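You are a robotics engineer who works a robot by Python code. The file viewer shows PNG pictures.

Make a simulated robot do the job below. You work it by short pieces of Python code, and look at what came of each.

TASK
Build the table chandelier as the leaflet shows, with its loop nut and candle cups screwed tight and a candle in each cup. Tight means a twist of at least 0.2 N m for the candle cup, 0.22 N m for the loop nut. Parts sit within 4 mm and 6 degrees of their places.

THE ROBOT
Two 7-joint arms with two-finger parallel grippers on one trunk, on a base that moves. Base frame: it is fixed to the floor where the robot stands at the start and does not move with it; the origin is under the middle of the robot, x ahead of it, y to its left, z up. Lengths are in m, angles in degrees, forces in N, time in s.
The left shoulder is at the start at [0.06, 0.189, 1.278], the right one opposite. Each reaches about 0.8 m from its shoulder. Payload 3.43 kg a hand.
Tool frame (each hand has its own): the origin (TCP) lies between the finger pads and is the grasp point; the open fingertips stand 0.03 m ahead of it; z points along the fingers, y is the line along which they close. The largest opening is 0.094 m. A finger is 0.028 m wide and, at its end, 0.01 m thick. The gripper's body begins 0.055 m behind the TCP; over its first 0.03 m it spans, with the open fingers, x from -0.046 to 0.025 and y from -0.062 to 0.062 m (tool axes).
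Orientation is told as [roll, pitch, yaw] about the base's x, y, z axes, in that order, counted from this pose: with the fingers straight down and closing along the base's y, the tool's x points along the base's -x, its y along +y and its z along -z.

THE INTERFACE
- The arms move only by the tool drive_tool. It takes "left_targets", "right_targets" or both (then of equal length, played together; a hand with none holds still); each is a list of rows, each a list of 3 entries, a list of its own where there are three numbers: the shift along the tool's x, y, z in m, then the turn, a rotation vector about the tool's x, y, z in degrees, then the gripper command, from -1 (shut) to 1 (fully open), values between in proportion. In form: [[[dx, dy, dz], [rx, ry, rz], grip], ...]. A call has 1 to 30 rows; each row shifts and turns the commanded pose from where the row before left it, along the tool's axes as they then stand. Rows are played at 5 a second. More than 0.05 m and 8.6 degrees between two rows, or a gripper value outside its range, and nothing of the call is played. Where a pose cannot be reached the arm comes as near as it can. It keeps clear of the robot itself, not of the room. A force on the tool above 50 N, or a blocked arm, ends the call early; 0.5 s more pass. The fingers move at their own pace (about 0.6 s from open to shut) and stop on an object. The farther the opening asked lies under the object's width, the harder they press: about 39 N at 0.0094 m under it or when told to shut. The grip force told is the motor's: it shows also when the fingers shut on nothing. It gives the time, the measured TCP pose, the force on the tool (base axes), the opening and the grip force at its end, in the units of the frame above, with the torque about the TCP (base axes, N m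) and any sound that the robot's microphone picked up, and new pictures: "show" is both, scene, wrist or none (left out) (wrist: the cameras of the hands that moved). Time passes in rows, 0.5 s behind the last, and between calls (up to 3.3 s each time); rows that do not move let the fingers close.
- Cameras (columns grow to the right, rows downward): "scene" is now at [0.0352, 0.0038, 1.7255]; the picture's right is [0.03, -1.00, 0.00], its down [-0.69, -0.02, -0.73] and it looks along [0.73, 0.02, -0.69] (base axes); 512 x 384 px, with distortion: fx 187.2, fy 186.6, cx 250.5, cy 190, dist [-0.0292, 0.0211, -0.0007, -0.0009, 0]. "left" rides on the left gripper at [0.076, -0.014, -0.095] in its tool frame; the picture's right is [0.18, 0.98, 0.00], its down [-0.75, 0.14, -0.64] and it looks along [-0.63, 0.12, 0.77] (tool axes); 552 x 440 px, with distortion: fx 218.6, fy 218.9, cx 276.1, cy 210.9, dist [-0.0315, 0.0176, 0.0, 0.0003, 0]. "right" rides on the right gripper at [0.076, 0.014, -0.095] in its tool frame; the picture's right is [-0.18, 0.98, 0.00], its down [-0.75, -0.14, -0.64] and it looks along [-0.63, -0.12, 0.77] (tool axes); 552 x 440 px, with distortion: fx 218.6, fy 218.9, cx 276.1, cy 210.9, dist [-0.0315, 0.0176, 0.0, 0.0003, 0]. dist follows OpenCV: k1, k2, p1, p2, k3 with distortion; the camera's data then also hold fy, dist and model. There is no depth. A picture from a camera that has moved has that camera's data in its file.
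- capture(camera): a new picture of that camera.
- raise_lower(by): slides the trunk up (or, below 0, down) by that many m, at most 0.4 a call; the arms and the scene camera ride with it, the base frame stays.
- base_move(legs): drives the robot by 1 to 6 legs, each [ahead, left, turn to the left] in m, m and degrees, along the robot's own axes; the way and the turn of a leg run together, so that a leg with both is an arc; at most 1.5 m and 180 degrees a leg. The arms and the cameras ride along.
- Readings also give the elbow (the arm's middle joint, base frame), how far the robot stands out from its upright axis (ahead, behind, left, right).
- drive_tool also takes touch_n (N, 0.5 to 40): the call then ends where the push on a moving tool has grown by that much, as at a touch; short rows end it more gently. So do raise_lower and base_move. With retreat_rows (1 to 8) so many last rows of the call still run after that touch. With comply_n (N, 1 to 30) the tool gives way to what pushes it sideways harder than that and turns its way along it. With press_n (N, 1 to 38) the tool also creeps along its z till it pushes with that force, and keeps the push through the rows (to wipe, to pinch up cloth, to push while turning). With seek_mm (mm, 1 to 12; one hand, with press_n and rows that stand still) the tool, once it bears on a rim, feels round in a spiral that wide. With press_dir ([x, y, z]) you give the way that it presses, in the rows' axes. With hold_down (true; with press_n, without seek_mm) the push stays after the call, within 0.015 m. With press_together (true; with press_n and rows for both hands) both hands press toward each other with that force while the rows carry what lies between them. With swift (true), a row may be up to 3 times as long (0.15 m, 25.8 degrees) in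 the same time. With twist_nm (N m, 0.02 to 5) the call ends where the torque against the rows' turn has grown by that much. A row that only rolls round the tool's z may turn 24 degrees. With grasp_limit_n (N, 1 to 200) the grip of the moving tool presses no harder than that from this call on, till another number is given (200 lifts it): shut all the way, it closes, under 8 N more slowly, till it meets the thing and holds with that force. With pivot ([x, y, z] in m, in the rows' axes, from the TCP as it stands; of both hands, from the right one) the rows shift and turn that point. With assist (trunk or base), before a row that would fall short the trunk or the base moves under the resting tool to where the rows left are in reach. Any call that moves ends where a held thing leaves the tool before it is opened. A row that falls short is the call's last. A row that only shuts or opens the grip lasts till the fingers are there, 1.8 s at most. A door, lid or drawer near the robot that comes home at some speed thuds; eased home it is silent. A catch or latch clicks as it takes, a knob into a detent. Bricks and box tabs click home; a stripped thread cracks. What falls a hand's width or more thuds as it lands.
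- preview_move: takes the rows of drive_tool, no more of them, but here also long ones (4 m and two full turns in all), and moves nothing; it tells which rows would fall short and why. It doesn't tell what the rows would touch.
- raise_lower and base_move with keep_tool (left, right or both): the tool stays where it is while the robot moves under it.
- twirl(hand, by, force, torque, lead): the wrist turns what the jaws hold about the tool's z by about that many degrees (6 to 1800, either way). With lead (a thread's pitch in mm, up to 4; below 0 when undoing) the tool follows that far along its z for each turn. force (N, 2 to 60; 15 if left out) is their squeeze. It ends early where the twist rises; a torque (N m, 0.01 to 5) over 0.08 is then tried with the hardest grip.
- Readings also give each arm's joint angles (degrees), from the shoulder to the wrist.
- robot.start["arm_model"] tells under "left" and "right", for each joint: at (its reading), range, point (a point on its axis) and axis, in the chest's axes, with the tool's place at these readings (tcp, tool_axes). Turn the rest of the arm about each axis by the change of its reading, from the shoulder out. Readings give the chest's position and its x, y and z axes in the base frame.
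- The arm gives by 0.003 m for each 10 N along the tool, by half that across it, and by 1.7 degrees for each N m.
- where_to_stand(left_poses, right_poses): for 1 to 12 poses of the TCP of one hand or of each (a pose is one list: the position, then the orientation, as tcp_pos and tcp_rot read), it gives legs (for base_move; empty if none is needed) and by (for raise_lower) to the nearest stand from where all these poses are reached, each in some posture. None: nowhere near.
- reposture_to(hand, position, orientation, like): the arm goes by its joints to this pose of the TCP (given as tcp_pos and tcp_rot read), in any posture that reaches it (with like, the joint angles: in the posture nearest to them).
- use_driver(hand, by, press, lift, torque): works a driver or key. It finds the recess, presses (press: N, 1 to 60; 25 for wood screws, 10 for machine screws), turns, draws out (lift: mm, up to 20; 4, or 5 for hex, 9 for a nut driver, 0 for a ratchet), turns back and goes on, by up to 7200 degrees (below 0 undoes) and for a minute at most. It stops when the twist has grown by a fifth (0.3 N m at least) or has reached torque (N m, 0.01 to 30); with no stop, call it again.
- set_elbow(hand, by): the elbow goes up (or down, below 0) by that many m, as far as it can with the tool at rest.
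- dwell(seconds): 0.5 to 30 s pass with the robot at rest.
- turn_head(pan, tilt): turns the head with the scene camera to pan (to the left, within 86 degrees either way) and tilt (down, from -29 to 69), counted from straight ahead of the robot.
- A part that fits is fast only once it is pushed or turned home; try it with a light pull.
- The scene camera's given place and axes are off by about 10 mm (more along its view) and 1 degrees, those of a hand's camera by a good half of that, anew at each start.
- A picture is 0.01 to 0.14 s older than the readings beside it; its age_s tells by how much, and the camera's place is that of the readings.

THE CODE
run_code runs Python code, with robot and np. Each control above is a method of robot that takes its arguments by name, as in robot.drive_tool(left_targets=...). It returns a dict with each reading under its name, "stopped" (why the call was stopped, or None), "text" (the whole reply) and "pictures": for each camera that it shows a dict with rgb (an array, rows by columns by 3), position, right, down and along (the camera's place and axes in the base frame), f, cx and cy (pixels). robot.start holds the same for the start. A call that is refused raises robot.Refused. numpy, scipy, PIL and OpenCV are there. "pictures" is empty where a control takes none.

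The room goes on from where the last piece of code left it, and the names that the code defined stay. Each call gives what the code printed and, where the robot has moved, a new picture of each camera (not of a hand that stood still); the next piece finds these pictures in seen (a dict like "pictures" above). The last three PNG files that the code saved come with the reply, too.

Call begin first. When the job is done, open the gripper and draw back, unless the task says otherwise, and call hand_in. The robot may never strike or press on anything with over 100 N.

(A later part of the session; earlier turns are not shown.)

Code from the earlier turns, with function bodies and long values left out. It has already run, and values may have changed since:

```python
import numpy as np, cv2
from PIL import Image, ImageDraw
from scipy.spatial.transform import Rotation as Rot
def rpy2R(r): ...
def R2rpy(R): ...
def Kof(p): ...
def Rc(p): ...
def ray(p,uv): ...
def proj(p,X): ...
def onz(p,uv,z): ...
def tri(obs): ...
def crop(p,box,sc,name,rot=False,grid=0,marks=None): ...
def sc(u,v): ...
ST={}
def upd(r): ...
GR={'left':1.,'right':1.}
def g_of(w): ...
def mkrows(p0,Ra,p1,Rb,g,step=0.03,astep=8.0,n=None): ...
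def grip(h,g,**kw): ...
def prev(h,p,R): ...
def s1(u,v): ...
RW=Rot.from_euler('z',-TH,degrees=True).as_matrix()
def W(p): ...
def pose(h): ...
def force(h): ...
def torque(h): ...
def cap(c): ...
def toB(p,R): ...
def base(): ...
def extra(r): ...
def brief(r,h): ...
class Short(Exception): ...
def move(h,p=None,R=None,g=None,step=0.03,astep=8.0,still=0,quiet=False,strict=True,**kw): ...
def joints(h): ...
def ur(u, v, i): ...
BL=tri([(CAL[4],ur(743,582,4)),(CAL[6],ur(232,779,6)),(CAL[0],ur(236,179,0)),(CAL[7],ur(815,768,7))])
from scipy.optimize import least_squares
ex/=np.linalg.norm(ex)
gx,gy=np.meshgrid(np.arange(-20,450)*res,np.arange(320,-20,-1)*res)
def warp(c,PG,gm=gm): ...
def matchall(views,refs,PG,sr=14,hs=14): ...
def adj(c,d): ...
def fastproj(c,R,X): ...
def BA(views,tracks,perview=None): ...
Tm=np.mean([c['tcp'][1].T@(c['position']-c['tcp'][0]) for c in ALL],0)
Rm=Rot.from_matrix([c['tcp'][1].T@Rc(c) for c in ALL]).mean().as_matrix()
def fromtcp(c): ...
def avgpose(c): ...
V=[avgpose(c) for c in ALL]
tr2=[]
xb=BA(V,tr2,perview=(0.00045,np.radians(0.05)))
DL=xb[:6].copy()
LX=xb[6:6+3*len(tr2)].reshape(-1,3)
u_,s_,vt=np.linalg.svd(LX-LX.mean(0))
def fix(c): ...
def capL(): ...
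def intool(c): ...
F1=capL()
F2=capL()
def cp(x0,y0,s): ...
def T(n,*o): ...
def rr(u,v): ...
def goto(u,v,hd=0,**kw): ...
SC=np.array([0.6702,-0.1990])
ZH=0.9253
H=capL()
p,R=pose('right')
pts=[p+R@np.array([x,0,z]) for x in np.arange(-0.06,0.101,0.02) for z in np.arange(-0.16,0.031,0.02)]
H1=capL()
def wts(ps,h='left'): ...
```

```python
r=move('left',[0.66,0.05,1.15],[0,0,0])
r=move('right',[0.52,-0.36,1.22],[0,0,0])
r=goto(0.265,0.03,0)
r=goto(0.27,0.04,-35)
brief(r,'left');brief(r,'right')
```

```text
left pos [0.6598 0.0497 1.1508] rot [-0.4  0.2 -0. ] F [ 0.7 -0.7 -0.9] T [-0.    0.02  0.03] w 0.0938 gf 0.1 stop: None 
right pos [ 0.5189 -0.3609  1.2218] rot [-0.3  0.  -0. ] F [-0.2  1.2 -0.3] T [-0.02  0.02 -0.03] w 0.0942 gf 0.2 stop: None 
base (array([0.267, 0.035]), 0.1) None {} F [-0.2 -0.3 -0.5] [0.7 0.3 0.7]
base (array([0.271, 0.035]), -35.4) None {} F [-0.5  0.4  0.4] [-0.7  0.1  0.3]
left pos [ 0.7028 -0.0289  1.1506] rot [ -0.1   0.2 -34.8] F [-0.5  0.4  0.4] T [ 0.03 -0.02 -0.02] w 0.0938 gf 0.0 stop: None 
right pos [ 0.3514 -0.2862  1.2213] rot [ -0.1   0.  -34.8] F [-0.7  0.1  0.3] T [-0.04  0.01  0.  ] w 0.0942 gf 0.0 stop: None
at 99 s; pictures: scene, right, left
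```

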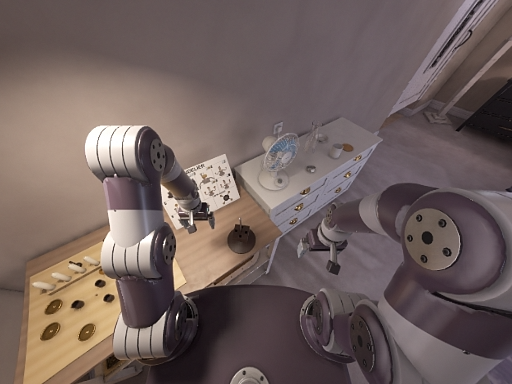

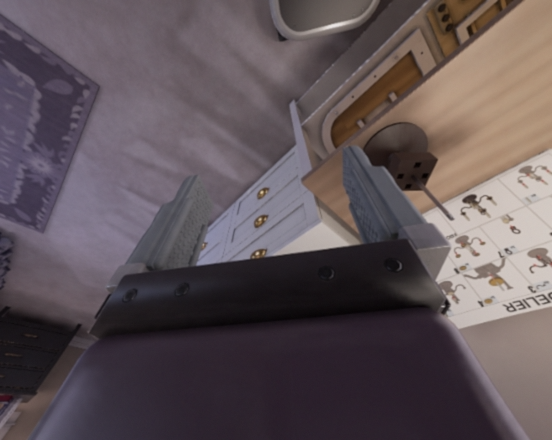

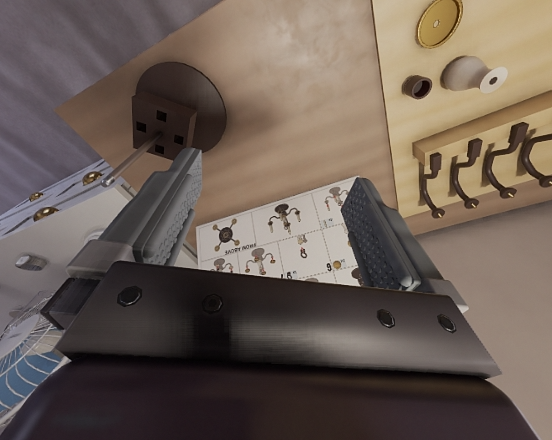

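```python
r=move('left',[0.80,0.18,1.10],[0,0,0])
r=upd(robot.raise_lower(by=-0.08,keep_tool='both')); joints('left')
r=move('left',[0.92,0.195,0.98],[0,0,1],g=g_of(0.04),still=2); joints('left')
def zero(h,n=1):
    return upd(robot.drive_tool(**{h+'_targets':[[[0,0,0],[0,0,0],GR[h]]]*n}))
g0=None
for i in range(6):
    zero('left'); c=cap('left'); g=cv2.cvtColor(c['rgb'][20:140,200:400],cv2.COLOR_RGB2GRAY).astype(np.float32)
    if g0 is None:g0=g
    wm=np.eye(2,3,dtype=np.float32); _,wm=cv2.findTransformECC(g0,g,wm,cv2.MOTION_TRANSLATION)
    print(pose('left')[0],c['position'],wm[:,2])
K1=capL(); crop(K1,(200,80,380,260),6,'a.png',grid=10)
```

```text
left pos [0.8027 0.1802 1.0982] rot [ 0.  -0.3  0.2] F [ 0.6  1.  -0.3] T [-0.02  0.01  0.01] w 0.0938 gf 0.0 stop: None 
[39.1, 36.7, -8.7, 120.1, 0.1, 31.9, -3.9] elbow [0.628 0.17  1.515] chest z 1.2631
left pos [0.9196 0.1964 0.9801] rot [-0.1  0.2  1. ] F [ 0.   0.7 -0.3] T [0.01 0.01 0.04] w 0.04 gf 0.0 stop: None 
[39.9, 67.6, -9.5, 84.2, 0.1, 37.8, -3.6] elbow [0.728 0.18  1.378] chest z 1.263
[0.9212 0.1942 0.9791] [0.8435 0.179  1.0754] [0. 0.]
[0.9212 0.1942 0.979 ] [0.8435 0.179  1.0753] [0.0696 0.0921]
[0.9212 0.1942 0.979 ] [0.8435 0.1791 1.0753] [0.0597 0.0879]
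[0.9212 0.1942 0.979 ] [0.8435 0.1791 1.0753] [0.0813 0.07  ]
[0.9212 0.1942 0.979 ] [0.8435 0.1791 1.0753] [0.0629 0.0967]
[0.9212 0.1942 0.979 ] [0.8434 0.179  1.0753] [0.0514 0.1204]
at 108 s; pictures: scene, left, a.png
```

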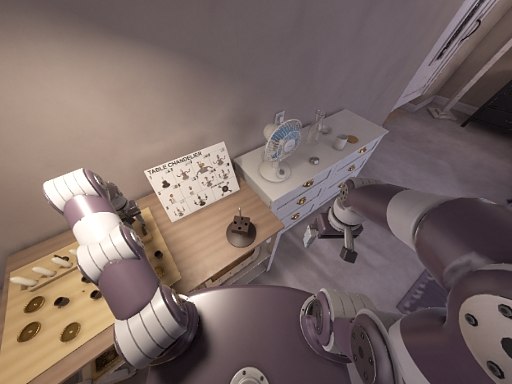

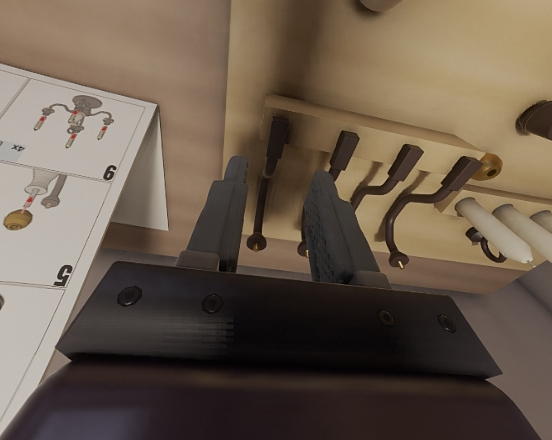

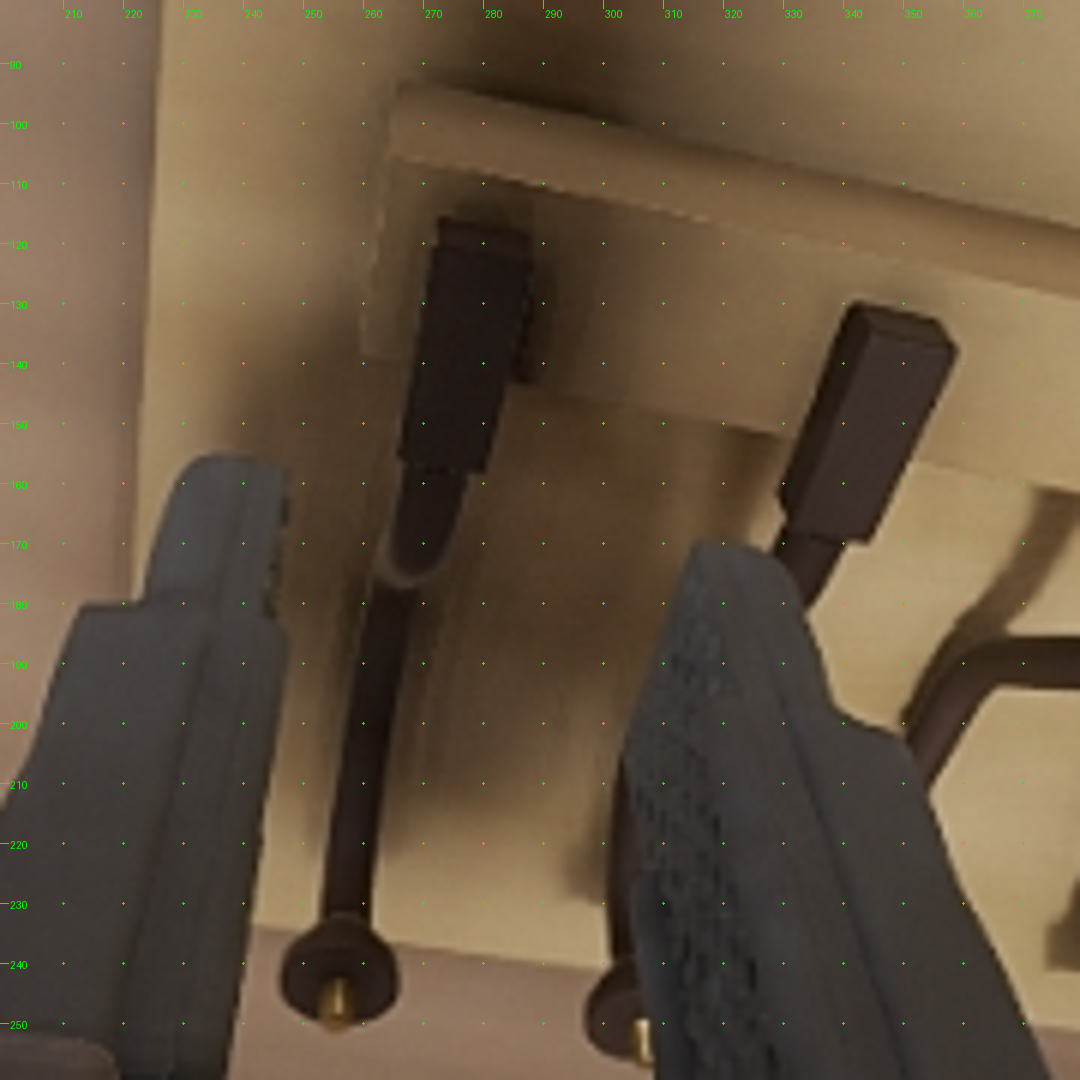

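```python
for i in range(6):
    GR['right']=1.0 if i%2 else 0.85
    zero('right'); c=cap('left')
    print(ST['clock'],pose('left')[0],c['position'],ST['left_joint angles'])
```

```text
108.7 [0.9212 0.1942 0.979 ] [0.8435 0.1791 1.0753] [39.8, 67.6, -9.5, 84.2, 0.0, 37.8, -3.7]
109.3 [0.9213 0.1941 0.979 ] [0.8435 0.179  1.0753] [39.8, 67.6, -9.5, 84.2, 0.0, 37.8, -3.7]
109.9 [0.9212 0.1942 0.979 ] [0.8435 0.1791 1.0753] [39.8, 67.6, -9.5, 84.2, 0.0, 37.8, -3.7]
110.5 [0.9213 0.1941 0.9789] [0.8435 0.179  1.0753] [39.8, 67.6, -9.5, 84.2, 0.0, 37.8, -3.7]
111.1 [0.9211 0.1942 0.979 ] [0.8433 0.1792 1.0754] [39.8, 67.6, -9.5, 84.2, 0.0, 37.8, -3.7]
111.7 [0.9212 0.1942 0.979 ] [0.8435 0.179  1.0753] [39.8, 67.6, -9.5, 84.2, 0.0, 37.8, -3.7]
at 112 s; pictures: scene
```

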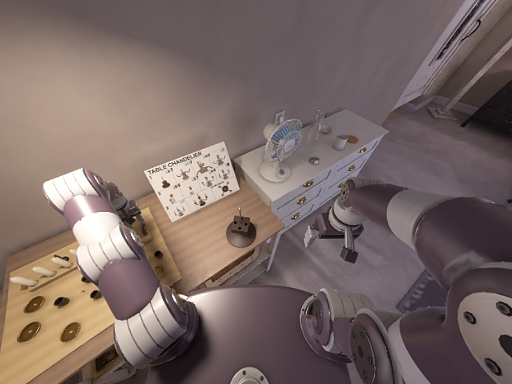

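```python
lib5=r'''
EST={}
def rawpose(h): return RW@np.array(ST[h+'_tcp_pos'],float),RW@rpy2R(ST[h+'_tcp_rot'])
def reset(h):
    p,R=rawpose(h); EST[h]=[p,R,0.7**2,None,None]
def pose(h):
    if h not in EST: reset(h)
    return EST[h][0].copy(),EST[h][1].copy()
def fuse(h,p,R,var=0.49):
    e=EST[h]; k=e[2]/(e[2]+var)
    e[0]=e[0]+k*(p-e[0]); e[1]=e[1]@Rot.from_rotvec(k*Rot.from_matrix(e[1].T@R).as_rotvec()).as_matrix(); e[2]*=(1-k)
def upd(r,keep=False):
    for k,v in r.items():
        if k not in('pictures','text'): ST[k]=v
    if not keep: reset('left');reset('right')
    return r
def play(h,rows,**kw):
    p,R=pose(h); d=0
    for s_,t_,g_ in rows:
        p=p+R@np.array(s_); R=R@Rot.from_rotvec(t_,degrees=True).as_matrix(); d+=np.linalg.norm(s_)+0.002*np.linalg.norm(t_)
    cz=np.array(ST['chest position'])
    r=upd(robot.drive_tool(**{h+'_targets':rows},**kw),keep=True); GR[h]=rows[-1][2]
    o='right' if h=='left' else 'left'
    if o not in EST or np.linalg.norm(rawpose(o)[0]-EST[o][0])>0.003: reset(o)
    pr,Rr=rawpose(h)
    if r['stopped'] or any('out of reach' in k for k in r) or np.linalg.norm(pr-p)>0.0035 or any(k in kw for k in('press_n','comply_n','pivot')): reset(h)
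    else:
        e=EST[h]; e[0],e[1]=p,R; e[2]+=0.01+(4*d)**2
        if e[3] is None or np.linalg.norm(pr-e[3])>0.0003: fuse(h,pr,Rr)
    EST[h][3]=pr
    return r
def move(h,p=None,R=None,g=None,step=0.03,astep=8.0,still=0,quiet=False,strict=True,**kw):
    p0,Ra=pose(h)
    if p is None:p=p0
    if R is None:R=Ra
    R=np.array(R,float)
    if R.shape==(3,):R=rpy2R(R)
    if g is not None: GR[h]=g
    rows=mkrows(p0,Ra,np.array(p,float),R,GR[h],step,astep)+[[[0,0,0],[0,0,0],GR[h]]]*still
    while rows:
        r=play(h,rows[:30],**kw); rows=rows[30:]
        short=any('out of reach' in k for k in r)
        if r['stopped'] or short: break
    if not quiet or r['stopped'] or extra(r): brief(r,h)
    if strict and (short or (r['stopped'] and 'touch_n' not in kw and 'twist_nm' not in kw)): raise Short(str(r['stopped']))
    return r
def rel(h,d,**kw): return move(h,pose(h)[0]+np.array(d,float),**kw)
def grip(h,g,n=1,**kw):
    r=play(h,[[[0,0,0],[0,0,0],float(g)]]*n,**kw); brief(r,h); return r
def zero(h,n=1,**kw): return play(h,[[[0,0,0],[0,0,0],GR[h]]]*n,**kw)
def force(h): return RW@np.array(ST[h+'_contact_force'],float)
def mforce(h,n=6):
    r=zero(h,n); return RW@np.array(r[h+'_mean force'],float)
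MOUNT={'left':(Tm,Rm,DL)}
def shot(h):
    c=W(robot.capture(camera=h)['pictures'][h]); T_,R_,d=MOUNT[h]
    R=Rc(c)@R_.T; p=c['position']-R@T_; pose(h); e=EST[h]
    if e[4] is None or np.linalg.norm(p-e[4])>0.0003: fuse(h,p,R,0.4)
    e[4]=p
    p,R=pose(h); q=dict(c); q['tcp']=(p,R); q['position']=p+R@T_; q['right'],q['down'],q['along']=(R@R_).T
    return adj(q,d)
def capL(): return shot('left')
def capR(): return shot('right')
def brief(r,h):
    p,R=pose(h); m=r.get(h+'_mean force')
    print(h,'pos',p.round(4),'rot',R2rpy(R).round(1),'F' if m is None else 'Fm',(force(h) if m is None else RW@np.array(m)).round(1),'T',torque(h).round(2),'w',r[h+'_grip_width'],'gf',r[h+'_finger_force'],'stop:',r['stopped'],extra(r) or '')
'''
open('lib5.py','w').write(lib5); exec(lib5)
a=cp(200,80,6)
for n_,k in [('a1 nr',(438,247)),('a1 nl',(533,255)),('a1 fr',(398,458)),('a1 fl',(486,470)),('a2 nr',(866,338)),('a2 nl',(959,349)),('a2 fr',(789,534)),('a2 fl',(873,543))]:
    print(n_,onz(K1,a(*k),0.888))
for n_,k in [('a1 bot r',(440,217)),('a1 bot l',(528,230)),('a2 bot r',(853,302)),('a2 bot l',(939,318)),('rack near',(390,156)),('rack far',(361,355)),('rack far2',(1075,492))]: print(n_,onz(K1,a(*k),0.874))
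T('stud1',(K1,a(334,1022)),(F1,cp(150,0,4)(195,877)))
b=cp(50,0,4)
T('a2 nl',(K1,a(959,349)),(F2,b(947,711)));T('a2 fl',(K1,a(873,543)),(F2,b(862,734)));T('a2 bot r',(K1,a(853,302)),(F2,b(933,660)))
```

```text
a1 nr [0.9019 0.187  0.888 ]
a1 nl [0.9003 0.1997 0.888 ]
a1 fr [0.9329 0.1873 0.888 ]
a1 fl [0.9322 0.2005 0.888 ]
a2 nr [0.9015 0.2482 0.888 ]
a2 nl [0.9002 0.2618 0.888 ]
a2 fr [0.9329 0.2489 0.888 ]
a2 fl [0.9317 0.2624 0.888 ]
a1 bot r [0.902  0.1873 0.874 ]
a1 bot l [0.9012 0.2    0.874 ]
a2 bot r [0.901  0.2497 0.874 ]
a2 bot l [0.9005 0.2634 0.874 ]
rack near [0.8955 0.1789 0.874 ]
rack far [0.9242 0.1796 0.874 ]
rack far2 [0.9225 0.2979 0.874 ]
stud1 [1.0423 0.1954 0.9043] [[0.0, 0.3], [-0.0, -0.2]]
a2 nl [0.9002 0.2621 0.8874] [[0.1, -0.1], [-0.1, 0.0]]
a2 fl [0.9319 0.263  0.8866] [[0.2, -0.4], [-0.3, 0.1]]
a2 bot r [0.9    0.2485 0.8772] [[0.1, -0.1], [-0.1, 0.0]]
at 112 s; pictures: none, as the robot has not moved
```

```python
r=move('left',[0.926,0.1939,0.935],[0,0,1],g=g_of(0.028),step=0.02,still=1)
r=move('left',[0.926,0.1939,0.908],[0,0,1],step=0.01,touch_n=4,still=2)
K2=capL()
r=grip('left',-1); r=zero('left',4); brief(r,'left')
K3=capL(); 
Image.fromarray(np.hstack([np.array(crop(k,(220,110,340,290),5,None,grid=10)) for k in(K2,K3)])).save('a.png')
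```

```text
left pos [0.9261 0.1938 0.9356] rot [-0.1  0.2  0.9] F [ 0.6 -0.9  0. ] T [ 0.01  0.03 -0.01] w 0.028 gf 0.0 stop: None 
left pos [0.9255 0.1942 0.9077] rot [-0.  -0.1  1.1] Fm [ 0.3 -0.2 -0.4] T [ 0.01 -0.    0.01] w 0.028 gf 0.0 stop: None 
left pos [0.9251 0.1944 0.9073] rot [-0.1 -0.2  1.2] Fm [ 0.  -0.4  0.6] T [-0.01  0.04 -0.02] w 0.0136 gf 39.4 stop: None 
left pos [0.9251 0.1944 0.9073] rot [-0.1 -0.2  1.2] Fm [ 1.1 -0.5  1.7] T [-0.02 -0.02 -0.04] w 0.0136 gf 39.8 stop: None
at 116 s; pictures: scene, left, a.png
```

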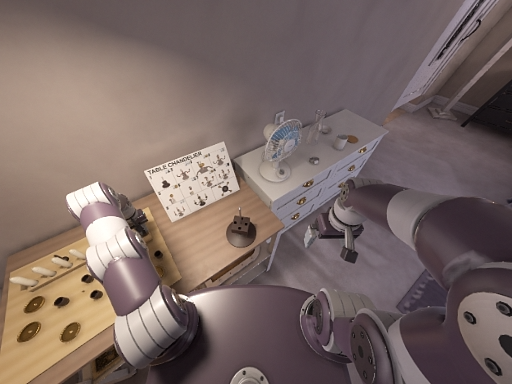

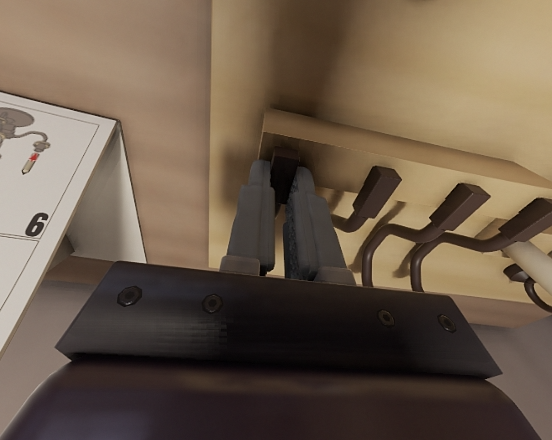

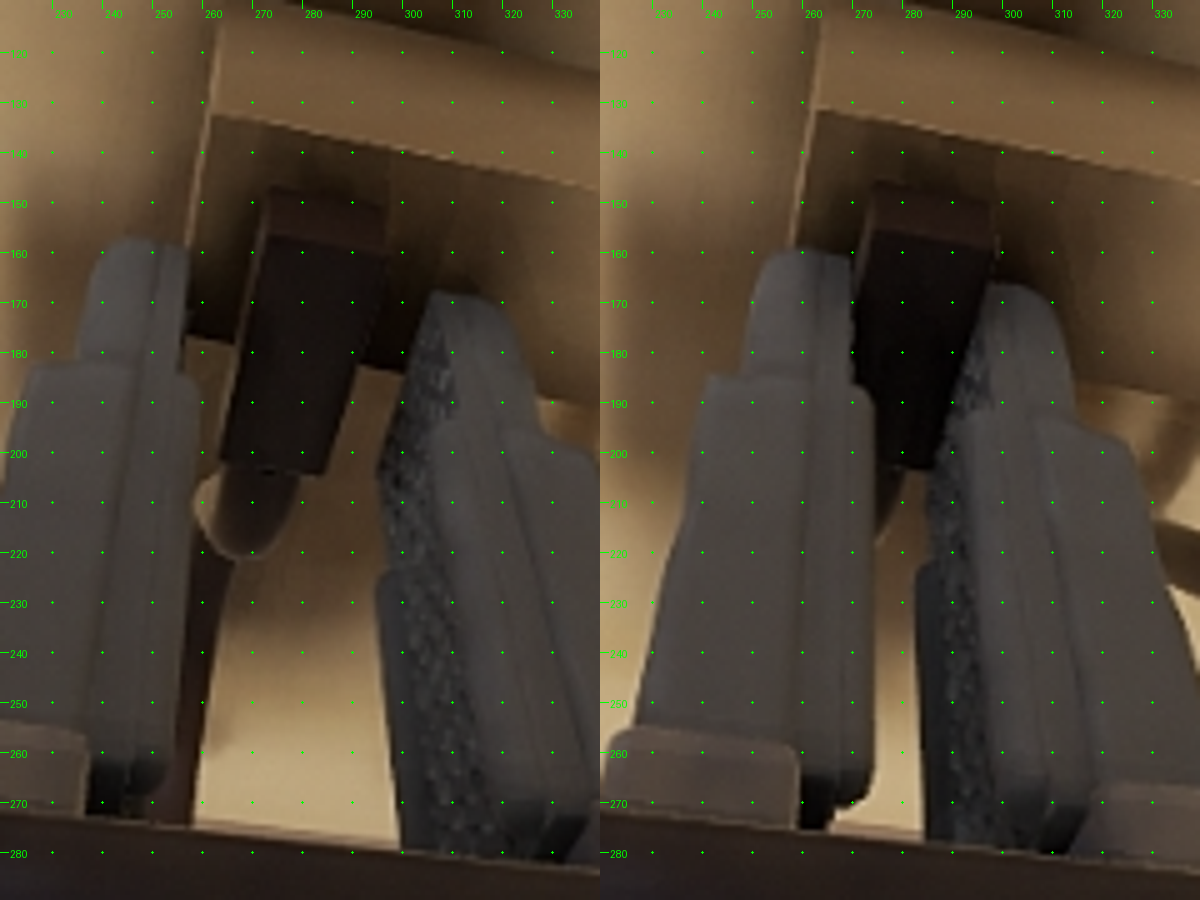

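```python
GP1=pose('left')
for dz in(0.008,0.012,0.015,0.025):
    r=rel('left',[0,0,dz],step=0.005,touch_n=8,still=3)
    if r['stopped']: break
K4=capL(); crop(K4,(220,90,340,230),7,'a.png',grid=10)
```

```text
left pos [0.9248 0.1943 0.9155] rot [-0.  -0.2  1.3] Fm [ 1.1 -0.4 -2. ] T [-0.01  0.06 -0.01] w 0.0136 gf 39.0 stop: None 
left pos [0.9249 0.1941 0.9275] rot [-0.  -0.1  1.3] Fm [ 0.1  0.6 -2.2] T [ 0.    0.11 -0.01] w 0.0136 gf 38.9 stop: None 
left pos [0.925  0.1942 0.9422] rot [-0.  -0.1  1.3] Fm [ 0.1  0.2 -2.1] T [-0.01  0.11 -0.01] w 0.0136 gf 38.8 stop: None 
left pos [0.9252 0.1942 0.9671] rot [-0.  -0.   1.3] Fm [-0.3  0.1 -1.9] T [ 0.01  0.11 -0.04] w 0.0136 gf 38.8 stop: None
at 122 s; pictures: scene, left, a.png
```

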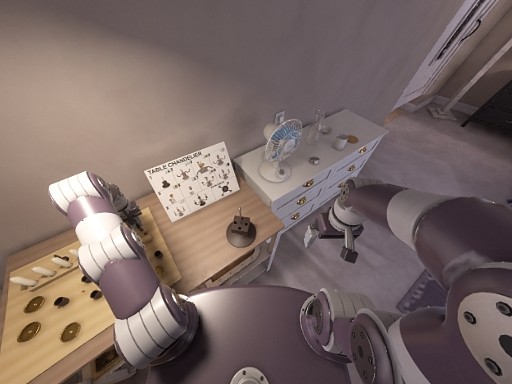

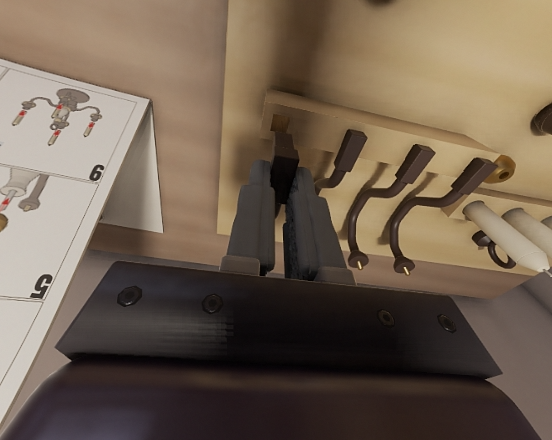

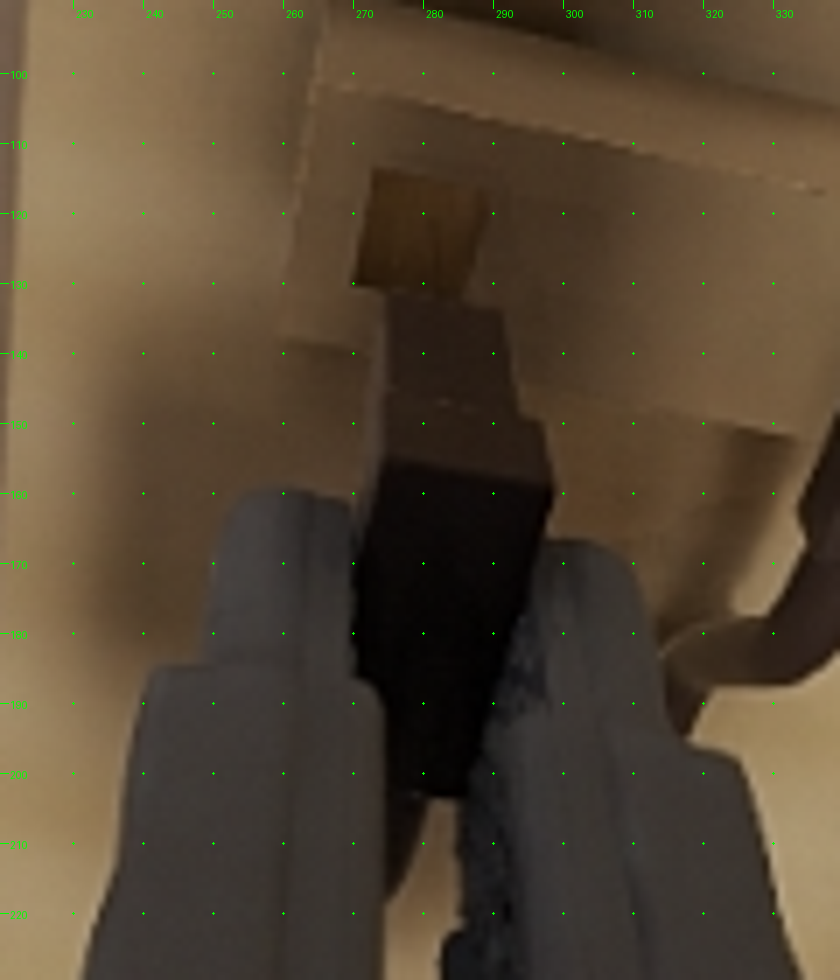

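```python
a=cp(220,90,7)
q=np.array([onz(K4,a(*k),0.874) for k in[(373,168),(490,185),(465,300),(352,286)]]);print(q,q.mean(0),np.linalg.norm(q-np.roll(q,1,0),axis=1))
print('socket in tool at grip',GP1[1].T@(q.mean(0)-GP1[0]))
t=intool(K4)
def onplane(p,uv,ax,val):
    o,d=ray(p,uv); return o+d*(val-o[ax])/d[ax]
for n_,k in [('top r',(385,460)),('top l',(553,487))]: print(n_,onplane(t,a(*k),2,0.0203))
for xx in(0.023,0.024,0.025):
    print(xx,[onplane(t,a(*k),0,xx) for k in[(385,295),(500,310),(517,412),(543,423)]])
```

```text
[[0.9026 0.1862 0.874 ]
 [0.9015 0.1996 0.874 ]
 [0.915  0.2001 0.874 ]
 [0.9163 0.1866 0.874 ]] [0.9088 0.1931 0.874 ] [0.0137 0.0135 0.0135 0.0136]
socket in tool at grip [ 0.0161 -0.0009  0.0333]
top r [ 0.0227 -0.0067  0.0203]
top l [0.023  0.0066 0.0203]
0.023 [array([ 0.023 , -0.0066,  0.0545]), array([0.023 , 0.0046, 0.0565]), array([0.023 , 0.0046, 0.0333]), array([0.023 , 0.0068, 0.0321])]
0.024 [array([ 0.024 , -0.0068,  0.0517]), array([0.024 , 0.0042, 0.0537]), array([0.024 , 0.0042, 0.0309]), array([0.024 , 0.0063, 0.0297])]
0.025 [array([ 0.025 , -0.0071,  0.0489]), array([0.025 , 0.0038, 0.0508]), array([0.025 , 0.0038, 0.0286]), array([0.025 , 0.0058, 0.0274])]
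at 122 s; pictures: none, as the robot has not moved
```

```python
r=move('left',[0.90,0.19,1.02],[0,0,1],step=0.02)
r=move('left',[0.74,0.16,1.16],[0,0,-20])
r=goto(0.265,0.0,0)
r=goto(0.28,-0.22,0)
brief(r,'left');brief(r,'right');joints('left')
```

```text
left pos [0.9    0.1896 1.0199] rot [0. 0. 1.] F [-0.3 -0.1 -2.6] T [-0.    0.09  0.  ] w 0.0136 gf 38.8 stop: None 
left pos [0.7418 0.1575 1.1626] rot [ -0.   -0.1 -20. ] F [ 0.2 -0.5 -2.1] T [0.04 0.12 0.03] w 0.0136 gf 38.8 stop: None 
base (array([0.274, 0.001]), -0.3) None {} F [-0.4 -0.4 -1.8] [ 0.6 -0.1  0.3]
base (array([ 0.282, -0.222]), -0.1) None {} F [ 0.8 -0.7 -2.2] [0.2 0.  0.3]
left pos [0.5945 0.1503 1.1628] rot [-0.  -0.1 15.5] F [ 0.8 -0.7 -2.2] T [-0.05  0.14 -0.03] w 0.0136 gf 39.1 stop: None 
right pos [ 0.5355 -0.4373  1.2234] rot [-0.1  0.2  0.7] F [0.2 0.  0.3] T [ 0.04 -0.03 -0.02] w 0.094 gf 0.0 stop: None 
[35.7, 17.8, -4.9, 129.6, 0.0, 37.3, -20.4] elbow [0.433 0.036 1.561] chest z 1.2633
at 130 s; pictures: scene, right, left
```

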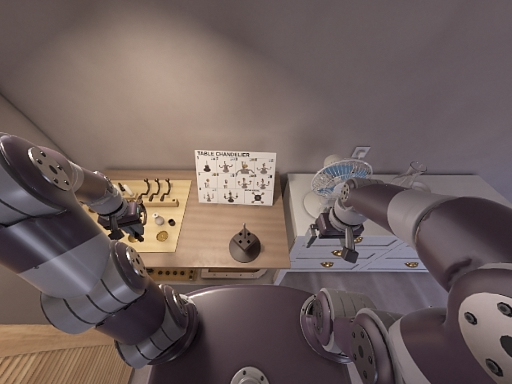

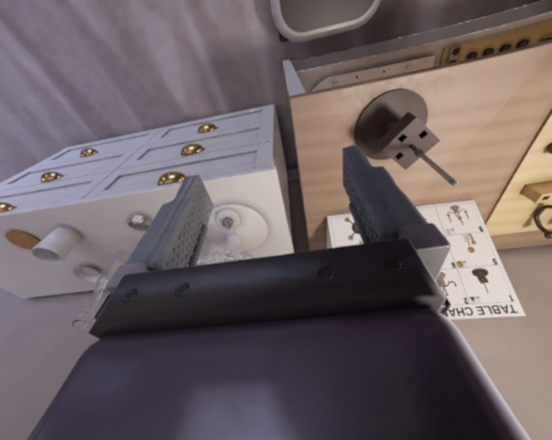

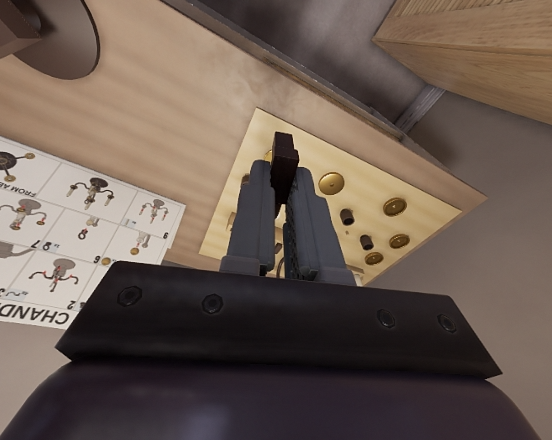

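```python
CR=[]
for p,o in [([0.68,-0.32,1.20],[0,-25,10]),([0.80,-0.28,1.14],[0,-25,30]),([0.84,-0.24,1.12],[0,-20,10]),([0.84,-0.15,1.12],[0,-28,-10]),([0.82,-0.20,1.14],[0,-35,15]),([0.76,-0.22,1.15],[0,-25,5])]:
    r=move('right',p,o,still=2,quiet=True); c=cap('right'); c['tcp']=rawpose('right'); CR.append(c)
TmR=np.mean([c['tcp'][1].T@(c['position']-c['tcp'][0]) for c in CR],0); RmR=Rot.from_matrix([c['tcp'][1].T@Rc(c) for c in CR]).mean().as_matrix()
print(TmR,Tm)
gmR=np.ones((440,552),np.uint8)
cv2.fillPoly(gmR,[np.array([(20,440),(84,330),(106,268),(128,252),(160,205),(186,170),(204,172),(220,205),(202,260),(355,238),(338,190),(338,145),(362,141),(394,172),(432,222),(455,244),(452,305),(552,440)])],0)
pvb=xb[6+3*len(tr2):].reshape(-1,6); VL=[adj(V[i],DL+pvb[i]) for i in range(len(V))]
nrm=vt[2]; o2=o0=BL[0]-nrm*(nrm@(BL[0]-LX.mean(0))); ex2=ex-nrm*(nrm@ex); ex2/=np.linalg.norm(ex2); ey2=np.cross(nrm,ex2); ey2*=np.sign(ey2[2])
PG2=o2+gx[...,None]*ex2+gy[...,None]*ey2
acc=np.zeros(PG2.shape[:2]);wt=np.zeros(PG2.shape[:2])
for i in(4,6,10,11,12,5,7,9):
    g,m,uv=warp(VL[i],PG2); g=cv2.cvtColor(g,cv2.COLOR_RGB2GRAY).astype(np.float32); m=cv2.erode(m.astype(np.uint8),np.ones((7,7))).astype(np.float32)
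    bg=cv2.GaussianBlur(g*m,(0,0),15)/(cv2.GaussianBlur(m,(0,0),15)+1e-6); m2=cv2.GaussianBlur(m,(0,0),2)*m
    acc+=m2*g/(bg+1);wt+=m2
ORTH=(acc/(wt+1e-6)).astype(np.float32); Image.fromarray(np.clip(ORTH*200,0,255).astype(np.uint8)).resize((940,680)).save('a.png')
def leafmatch(c,gm_,sr=14,hs=14):
    g,m,uv=warp(c,PG2,gm_); G=cv2.GaussianBlur(cv2.cvtColor(g,cv2.COLOR_RGB2GRAY).astype(np.float32),(0,0),1.0); O=cv2.GaussianBlur(ORTH,(0,0),1.2)
    mk=np.zeros(O.shape,np.uint8); mk[35:305,40:420]=1
    Xs=[];us=[]
    for x,y in cv2.goodFeaturesToTrack(O,90,0.02,14,mask=mk,blockSize=11)[:,0].astype(int):
        M=cv2.matchTemplate(G[y-hs-sr:y+hs+sr+1,x-hs-sr:x+hs+sr+1],O[y-hs:y+hs+1,x-hs:x+hs+1],cv2.TM_CCOEFF_NORMED)
        _,mx,_,(a,b)=cv2.minMaxLoc(M)
        if mx<0.88 or min(a,b)==0 or max(a,b)==2*sr: continue
        X,Y=x+a-sr,y+b-sr
        if m[Y-hs:Y+hs+1,X-hs:X+hs+1].min()==0: continue
        dx=0.5*(M[b,a-1]-M[b,a+1])/(M[b,a-1]-2*mx+M[b,a+1]);dy=0.5*(M[b-1,a]-M[b+1,a])/(M[b-1,a]-2*mx+M[b+1,a])
        us.append([cv2.getRectSubPix(uv[...,k].copy(),(1,1),(X+dx,Y+dy))[0,0] for k in(0,1)]);Xs.append(PG2[y,x])
    Xs=np.array(Xs);us=np.array(us)
    def f(d):
        q=adj(c,d);return (fastproj(q,Rc(q),Xs)-us).ravel()
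    s=least_squares(f,np.zeros(6),loss='cauchy',f_scale=0.2,x_scale=0.001); return s.x,len(Xs),np.median(abs(s.fun))
ds=[]
for c in CR:
    p,R=c['tcp'];q=dict(c);q['position']=(p+R@TmR+c['position'])/2;q['right'],q['down'],q['along']=Rot.from_matrix([R@RmR,Rc(c)]).mean().as_matrix().T
    d,n_,e=leafmatch(q,gmR);ds.append(d);print((d[:3]*1000).round(1),np.degrees(d[3:]).round(2),n_,e)
```

```text
[ 0.0771  0.0133 -0.0953] [ 0.0766 -0.0147 -0.0951]
[ 6.2  3.  -1.6] [ 0.19 -0.29  0.69] 55 0.05806234237805796
[ 5.8  2.4 -2.6] [ 0.07 -0.32  0.79] 63 0.05788664916565267
[ 5.6  1.7 -3.1] [-0.04 -0.32  0.69] 51 0.06195986856523916
[ 4.9  0.9 -4.5] [ 0.01 -0.27  0.71] 63 0.07018490846465397
[ 4.1  1.5 -3.5] [ 0.02 -0.1   0.78] 64 0.08234080403653365
[ 4.1  1.3 -3.8] [-0.   -0.18  0.75] 60 0.06583347027697073
at 139 s; pictures: scene, right, a.png
```

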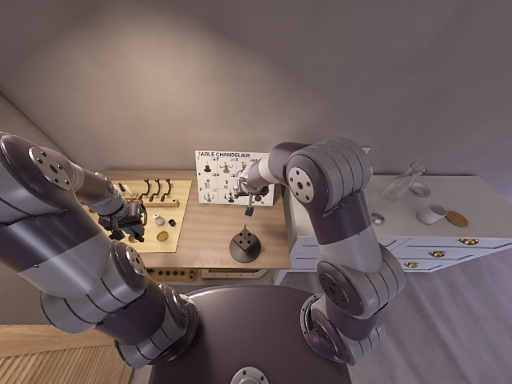

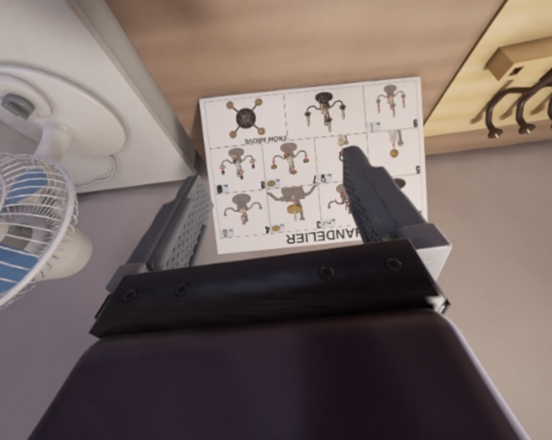

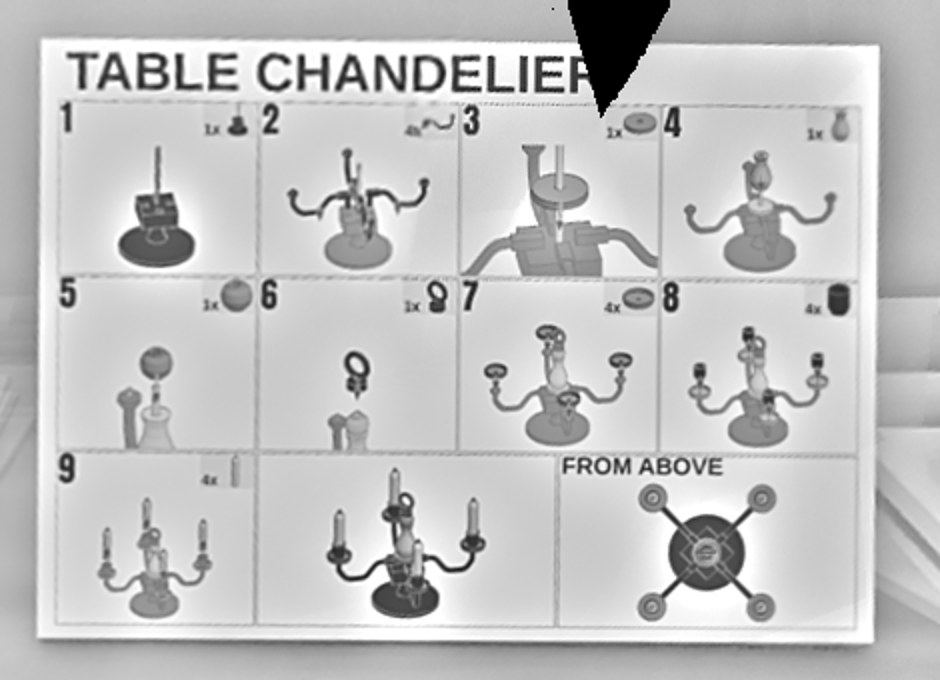

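```python
DR=np.mean(ds,0); MOUNT['right']=(TmR,RmR,DR)
r=move('right',[0.74,-0.26,1.15],[0,-25,60])
r=move('right',[0.74,-0.22,1.13],[0,-45,85])
r=move('left',[0.72,-0.04,1.14],[0,0,0],still=2)
Q=capR()
p,R=pose('left')
pts=[p+R@np.array([x,-0.0058,z]) for x in (0.0228,0.0112) for z in (0.033,0.056)]+[p+R@np.array([x,-0.0067,z]) for x in(0.0228,-0.008) for z in(0.020,0.033)]
uv=proj(Q,pts); print(uv)
crop(Q,(130,60,350,250),6,'a.png',marks=uv,grid=10)
```

```text
right pos [ 0.7404 -0.2595  1.1502] rot [  0.1 -25.1  60. ] F [0.5 0.5 0.2] T [-0.03 -0.    0.03] w 0.094 gf 0.1 stop: None 
right pos [ 0.7401 -0.2197  1.1301] rot [ -0.1 -44.9  85. ] F [-0.2 -0.7 -0.8] T [-0.02 -0.01 -0.04] w 0.094 gf 0.0 stop: None 
left pos [ 0.7193 -0.0394  1.141 ] rot [ 0.  -0.3 -0. ] Fm [ 0.4 -0.7 -2.1] T [-0.04  0.12 -0.03] w 0.0136 gf 38.7 stop: None 
[[331.4024 195.4821]
 [328.4649 178.695 ]
 [322.6257 197.016 ]
 [319.7817 180.3453]
 [333.0973 205.0316]
 [331.4189 195.3905]
 [309.8767 208.888 ]
 [308.3355 199.4277]]
at 144 s; pictures: scene, right, left, a.png
```

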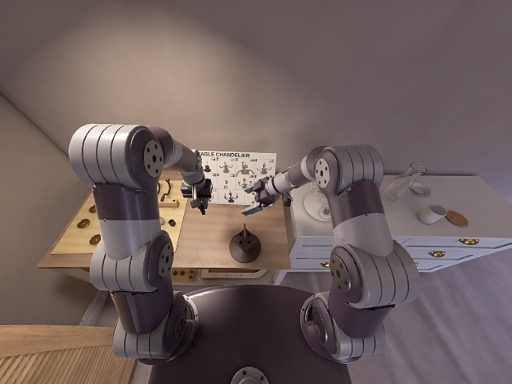

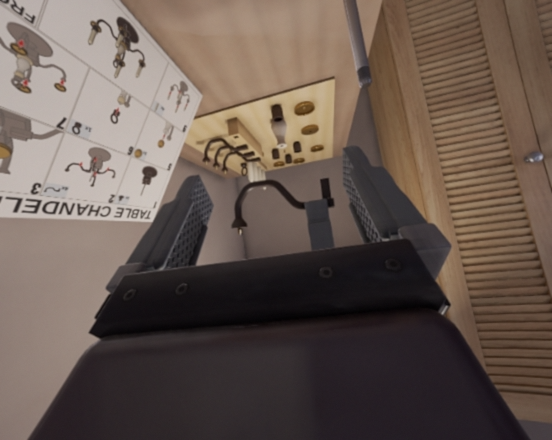

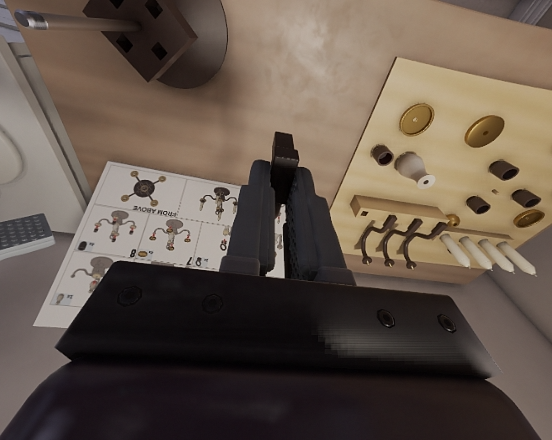

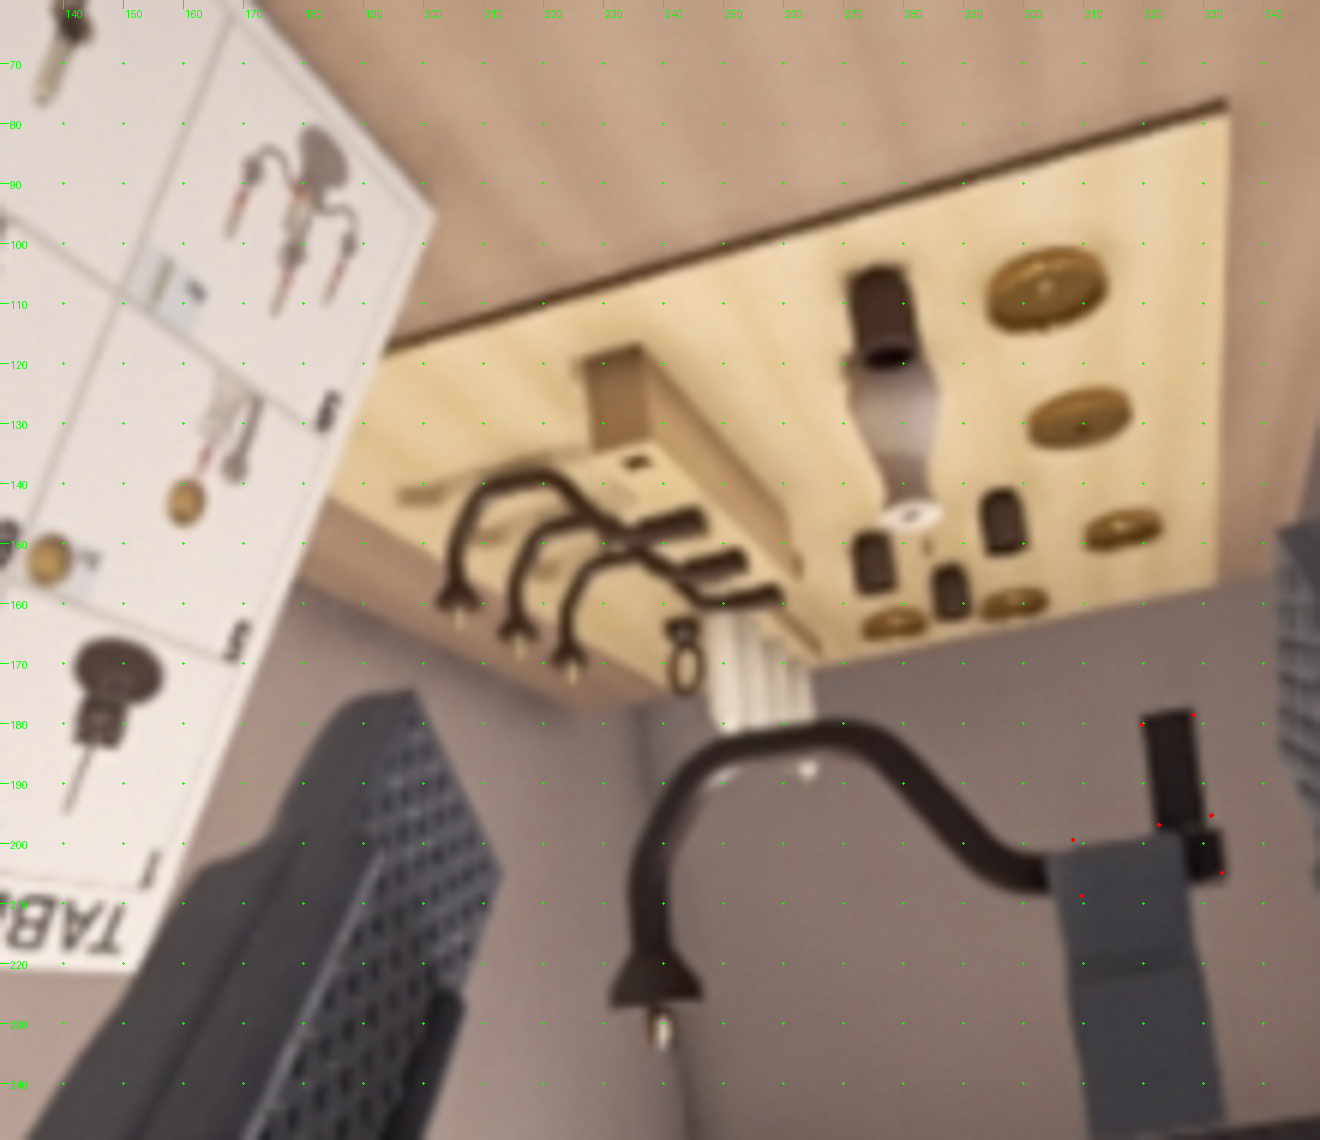

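```python
def inframe(c,p,R):
    q=dict(c);q['position']=R.T@(c['position']-p)
    for k in('right','down','along'):q[k]=R.T@c[k]
    return q
t=inframe(Q,*pose('left')); a=cp(130,60,6)
for n_,k,y in [('peg b out',(1142,714),-0.0055),('peg b in',(1193,709),-0.0055),('peg t out',(1157,828),-0.0055),('peg t in',(1206,822),-0.0055),('root b',(1222,828),-0.0068),('root t',(1226,880),-0.0068),('seat out',(610,1006),0),('seat in',(704,999),0),('stud tip',(662,1050),0),('fing',(1045,856),-0.015),('fing',(1180,832),-0.015),('low',(830,719),0),('low2',(725,735),0)]:
    print(n_,onplane(t,a(*k),1,y))
```

```text
peg b out [ 0.0117 -0.0055  0.0585]
peg b in [ 0.0229 -0.0055  0.0575]
peg t out [ 0.0107 -0.0055  0.0325]
peg t in [ 0.0214 -0.0055  0.0319]
root b [ 0.0245 -0.0068  0.0298]
root t [ 0.0235 -0.0068  0.0184]
seat out [-0.1272 -0.      0.0129]
seat in [-0.1025 -0.      0.0109]
stud tip [-0.1151  0.      0.0002]
fing [-0.0141 -0.015   0.0294]
fing [ 0.0153 -0.015   0.0295]
low [-0.0612  0.      0.073 ]
low2 [-0.0881  0.      0.0743]
at 144 s; pictures: none, as the robot has not moved
```

```python
r=move('right',[0.72,-0.28,1.17],[0,-20,50],quiet=True)
r=move('right',[0.55,-0.45,1.20],[0,0,0])
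def sock(az,r=0.026): return np.array([*(SC+r*np.array([np.cos(np.radians(az)),np.sin(np.radians(az))])),ZH])
PEG=np.array([0.0173,-0.0005,0.058])
def pegpose(az,h,pit=-1.5,off=(0,0,0)):
    R=rpy2R([0,pit,az]); return sock(az)+np.array([0,0,h])+np.array(off)-R@PEG,R
r=move('left',*pegpose(45,0.16),quiet=True)
r=move('left',*pegpose(45,0.08),step=0.02,quiet=True)
r=move('left',*pegpose(45,0.02),step=0.015,touch_n=4,still=3); joints('left')
M1=capL()
def sockpts(az,w=0.0063):
    c=sock(az);e=np.array([np.cos(np.radians(az)),np.sin(np.radians(az)),0]);f=np.array([-e[1],e[0],0])
    return [c+i*w*e+j*w*f for i,j in((-1,-1),(-1,1),(1,1),(1,-1))]
allsock=lambda: sum([sockpts(z) for z in(45,135,-135,-45)],[])
crop(M1,(200,30,370,190),6,'a.png',grid=10,marks=proj(M1,allsock()))
```

```text
right pos [ 0.551  -0.4515  1.198 ] rot [-0.   0.2 -0. ] F [-0.6  0.7 -0.2] T [-0.02  0.01 -0.06] w 0.094 gf 0.1 stop: None 
left pos [ 0.6998 -0.1691  1.0046] rot [ 0.1 -1.6 44.9] Fm [ 0.3  0.2 -1.7] T [-0.06  0.09  0.01] w 0.0136 gf 39.0 stop: None 
[-22.3, 44.5, 6.4, 109.1, -4.9, 19.5, 71.5] elbow [ 0.581 -0.128  1.452] chest z 1.2675
at 156 s; pictures: scene, right, left, a.png
```

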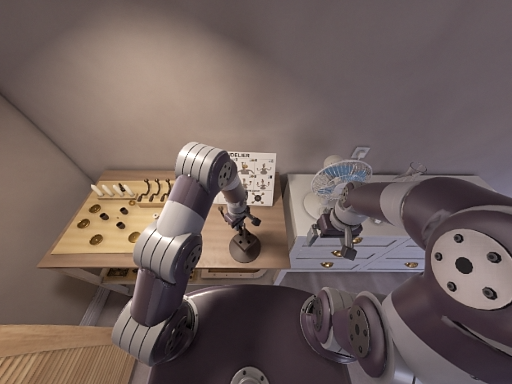

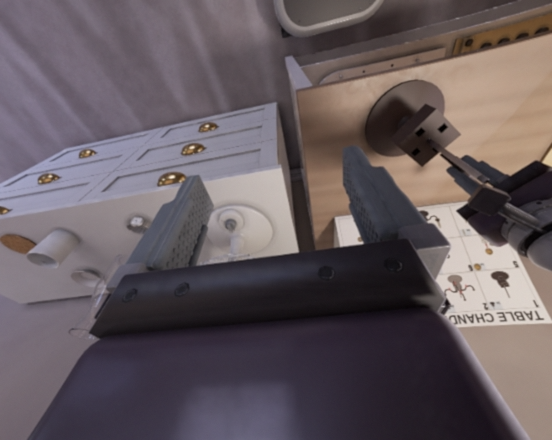

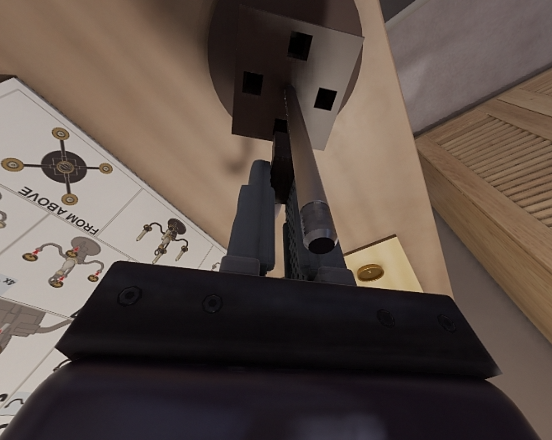

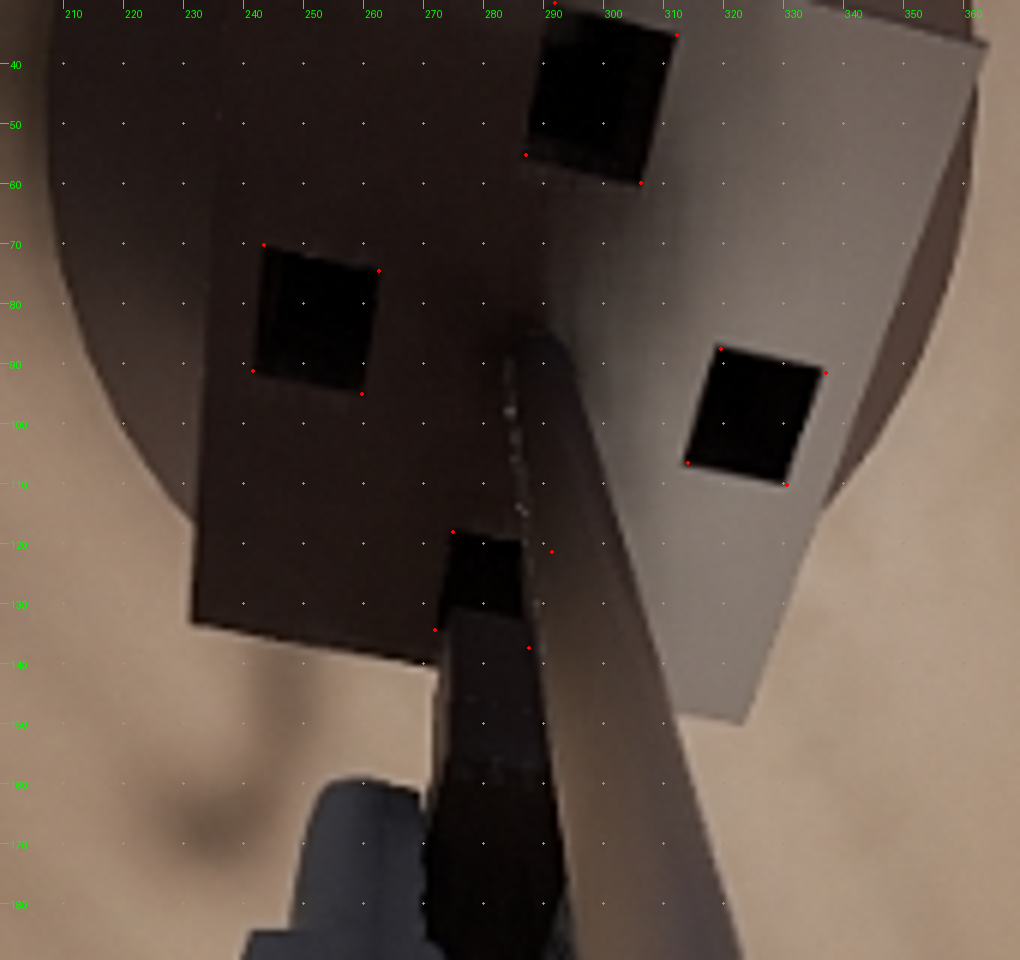

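```python
PEG=np.array([0.0173,-0.0008,0.058])
r=move('left',*pegpose(45,0.003),step=0.005,touch_n=3,still=3)
M2=capL()
r=move('left',*pegpose(45,-0.008),step=0.002,touch_n=3,still=3)
M3=capL()
Image.fromarray(np.hstack([np.array(crop(k,(240,90,330,190),7,None,grid=10)) for k in(M2,M3)])).save('a.png')
```

```text
left pos [ 0.6992 -0.1694  0.9867] rot [ 0.  -1.5 45. ] Fm [-0.1  0.  -1.9] T [-0.06  0.05  0.  ] w 0.0136 gf 39.0 stop: None 
left pos [ 0.6991 -0.1692  0.9823] rot [ 0.2 -1.7 44.9] F [ 0.4  0.1 -2.3] T [-0.08  0.13  0.01] w 0.0136 gf 39.5 stop: stopped in row 4 (left hand): the force on the tool changed by as much as was asked; the commanded pose now lies on the row's line, as far along as the tool got {'stopped in row 4 (left hand)': "the force on the tool changed by as much as was asked; the commanded pose now lies on the row's line, as far along as the tool got"}
at 159 s; pictures: scene, left, a.png
```

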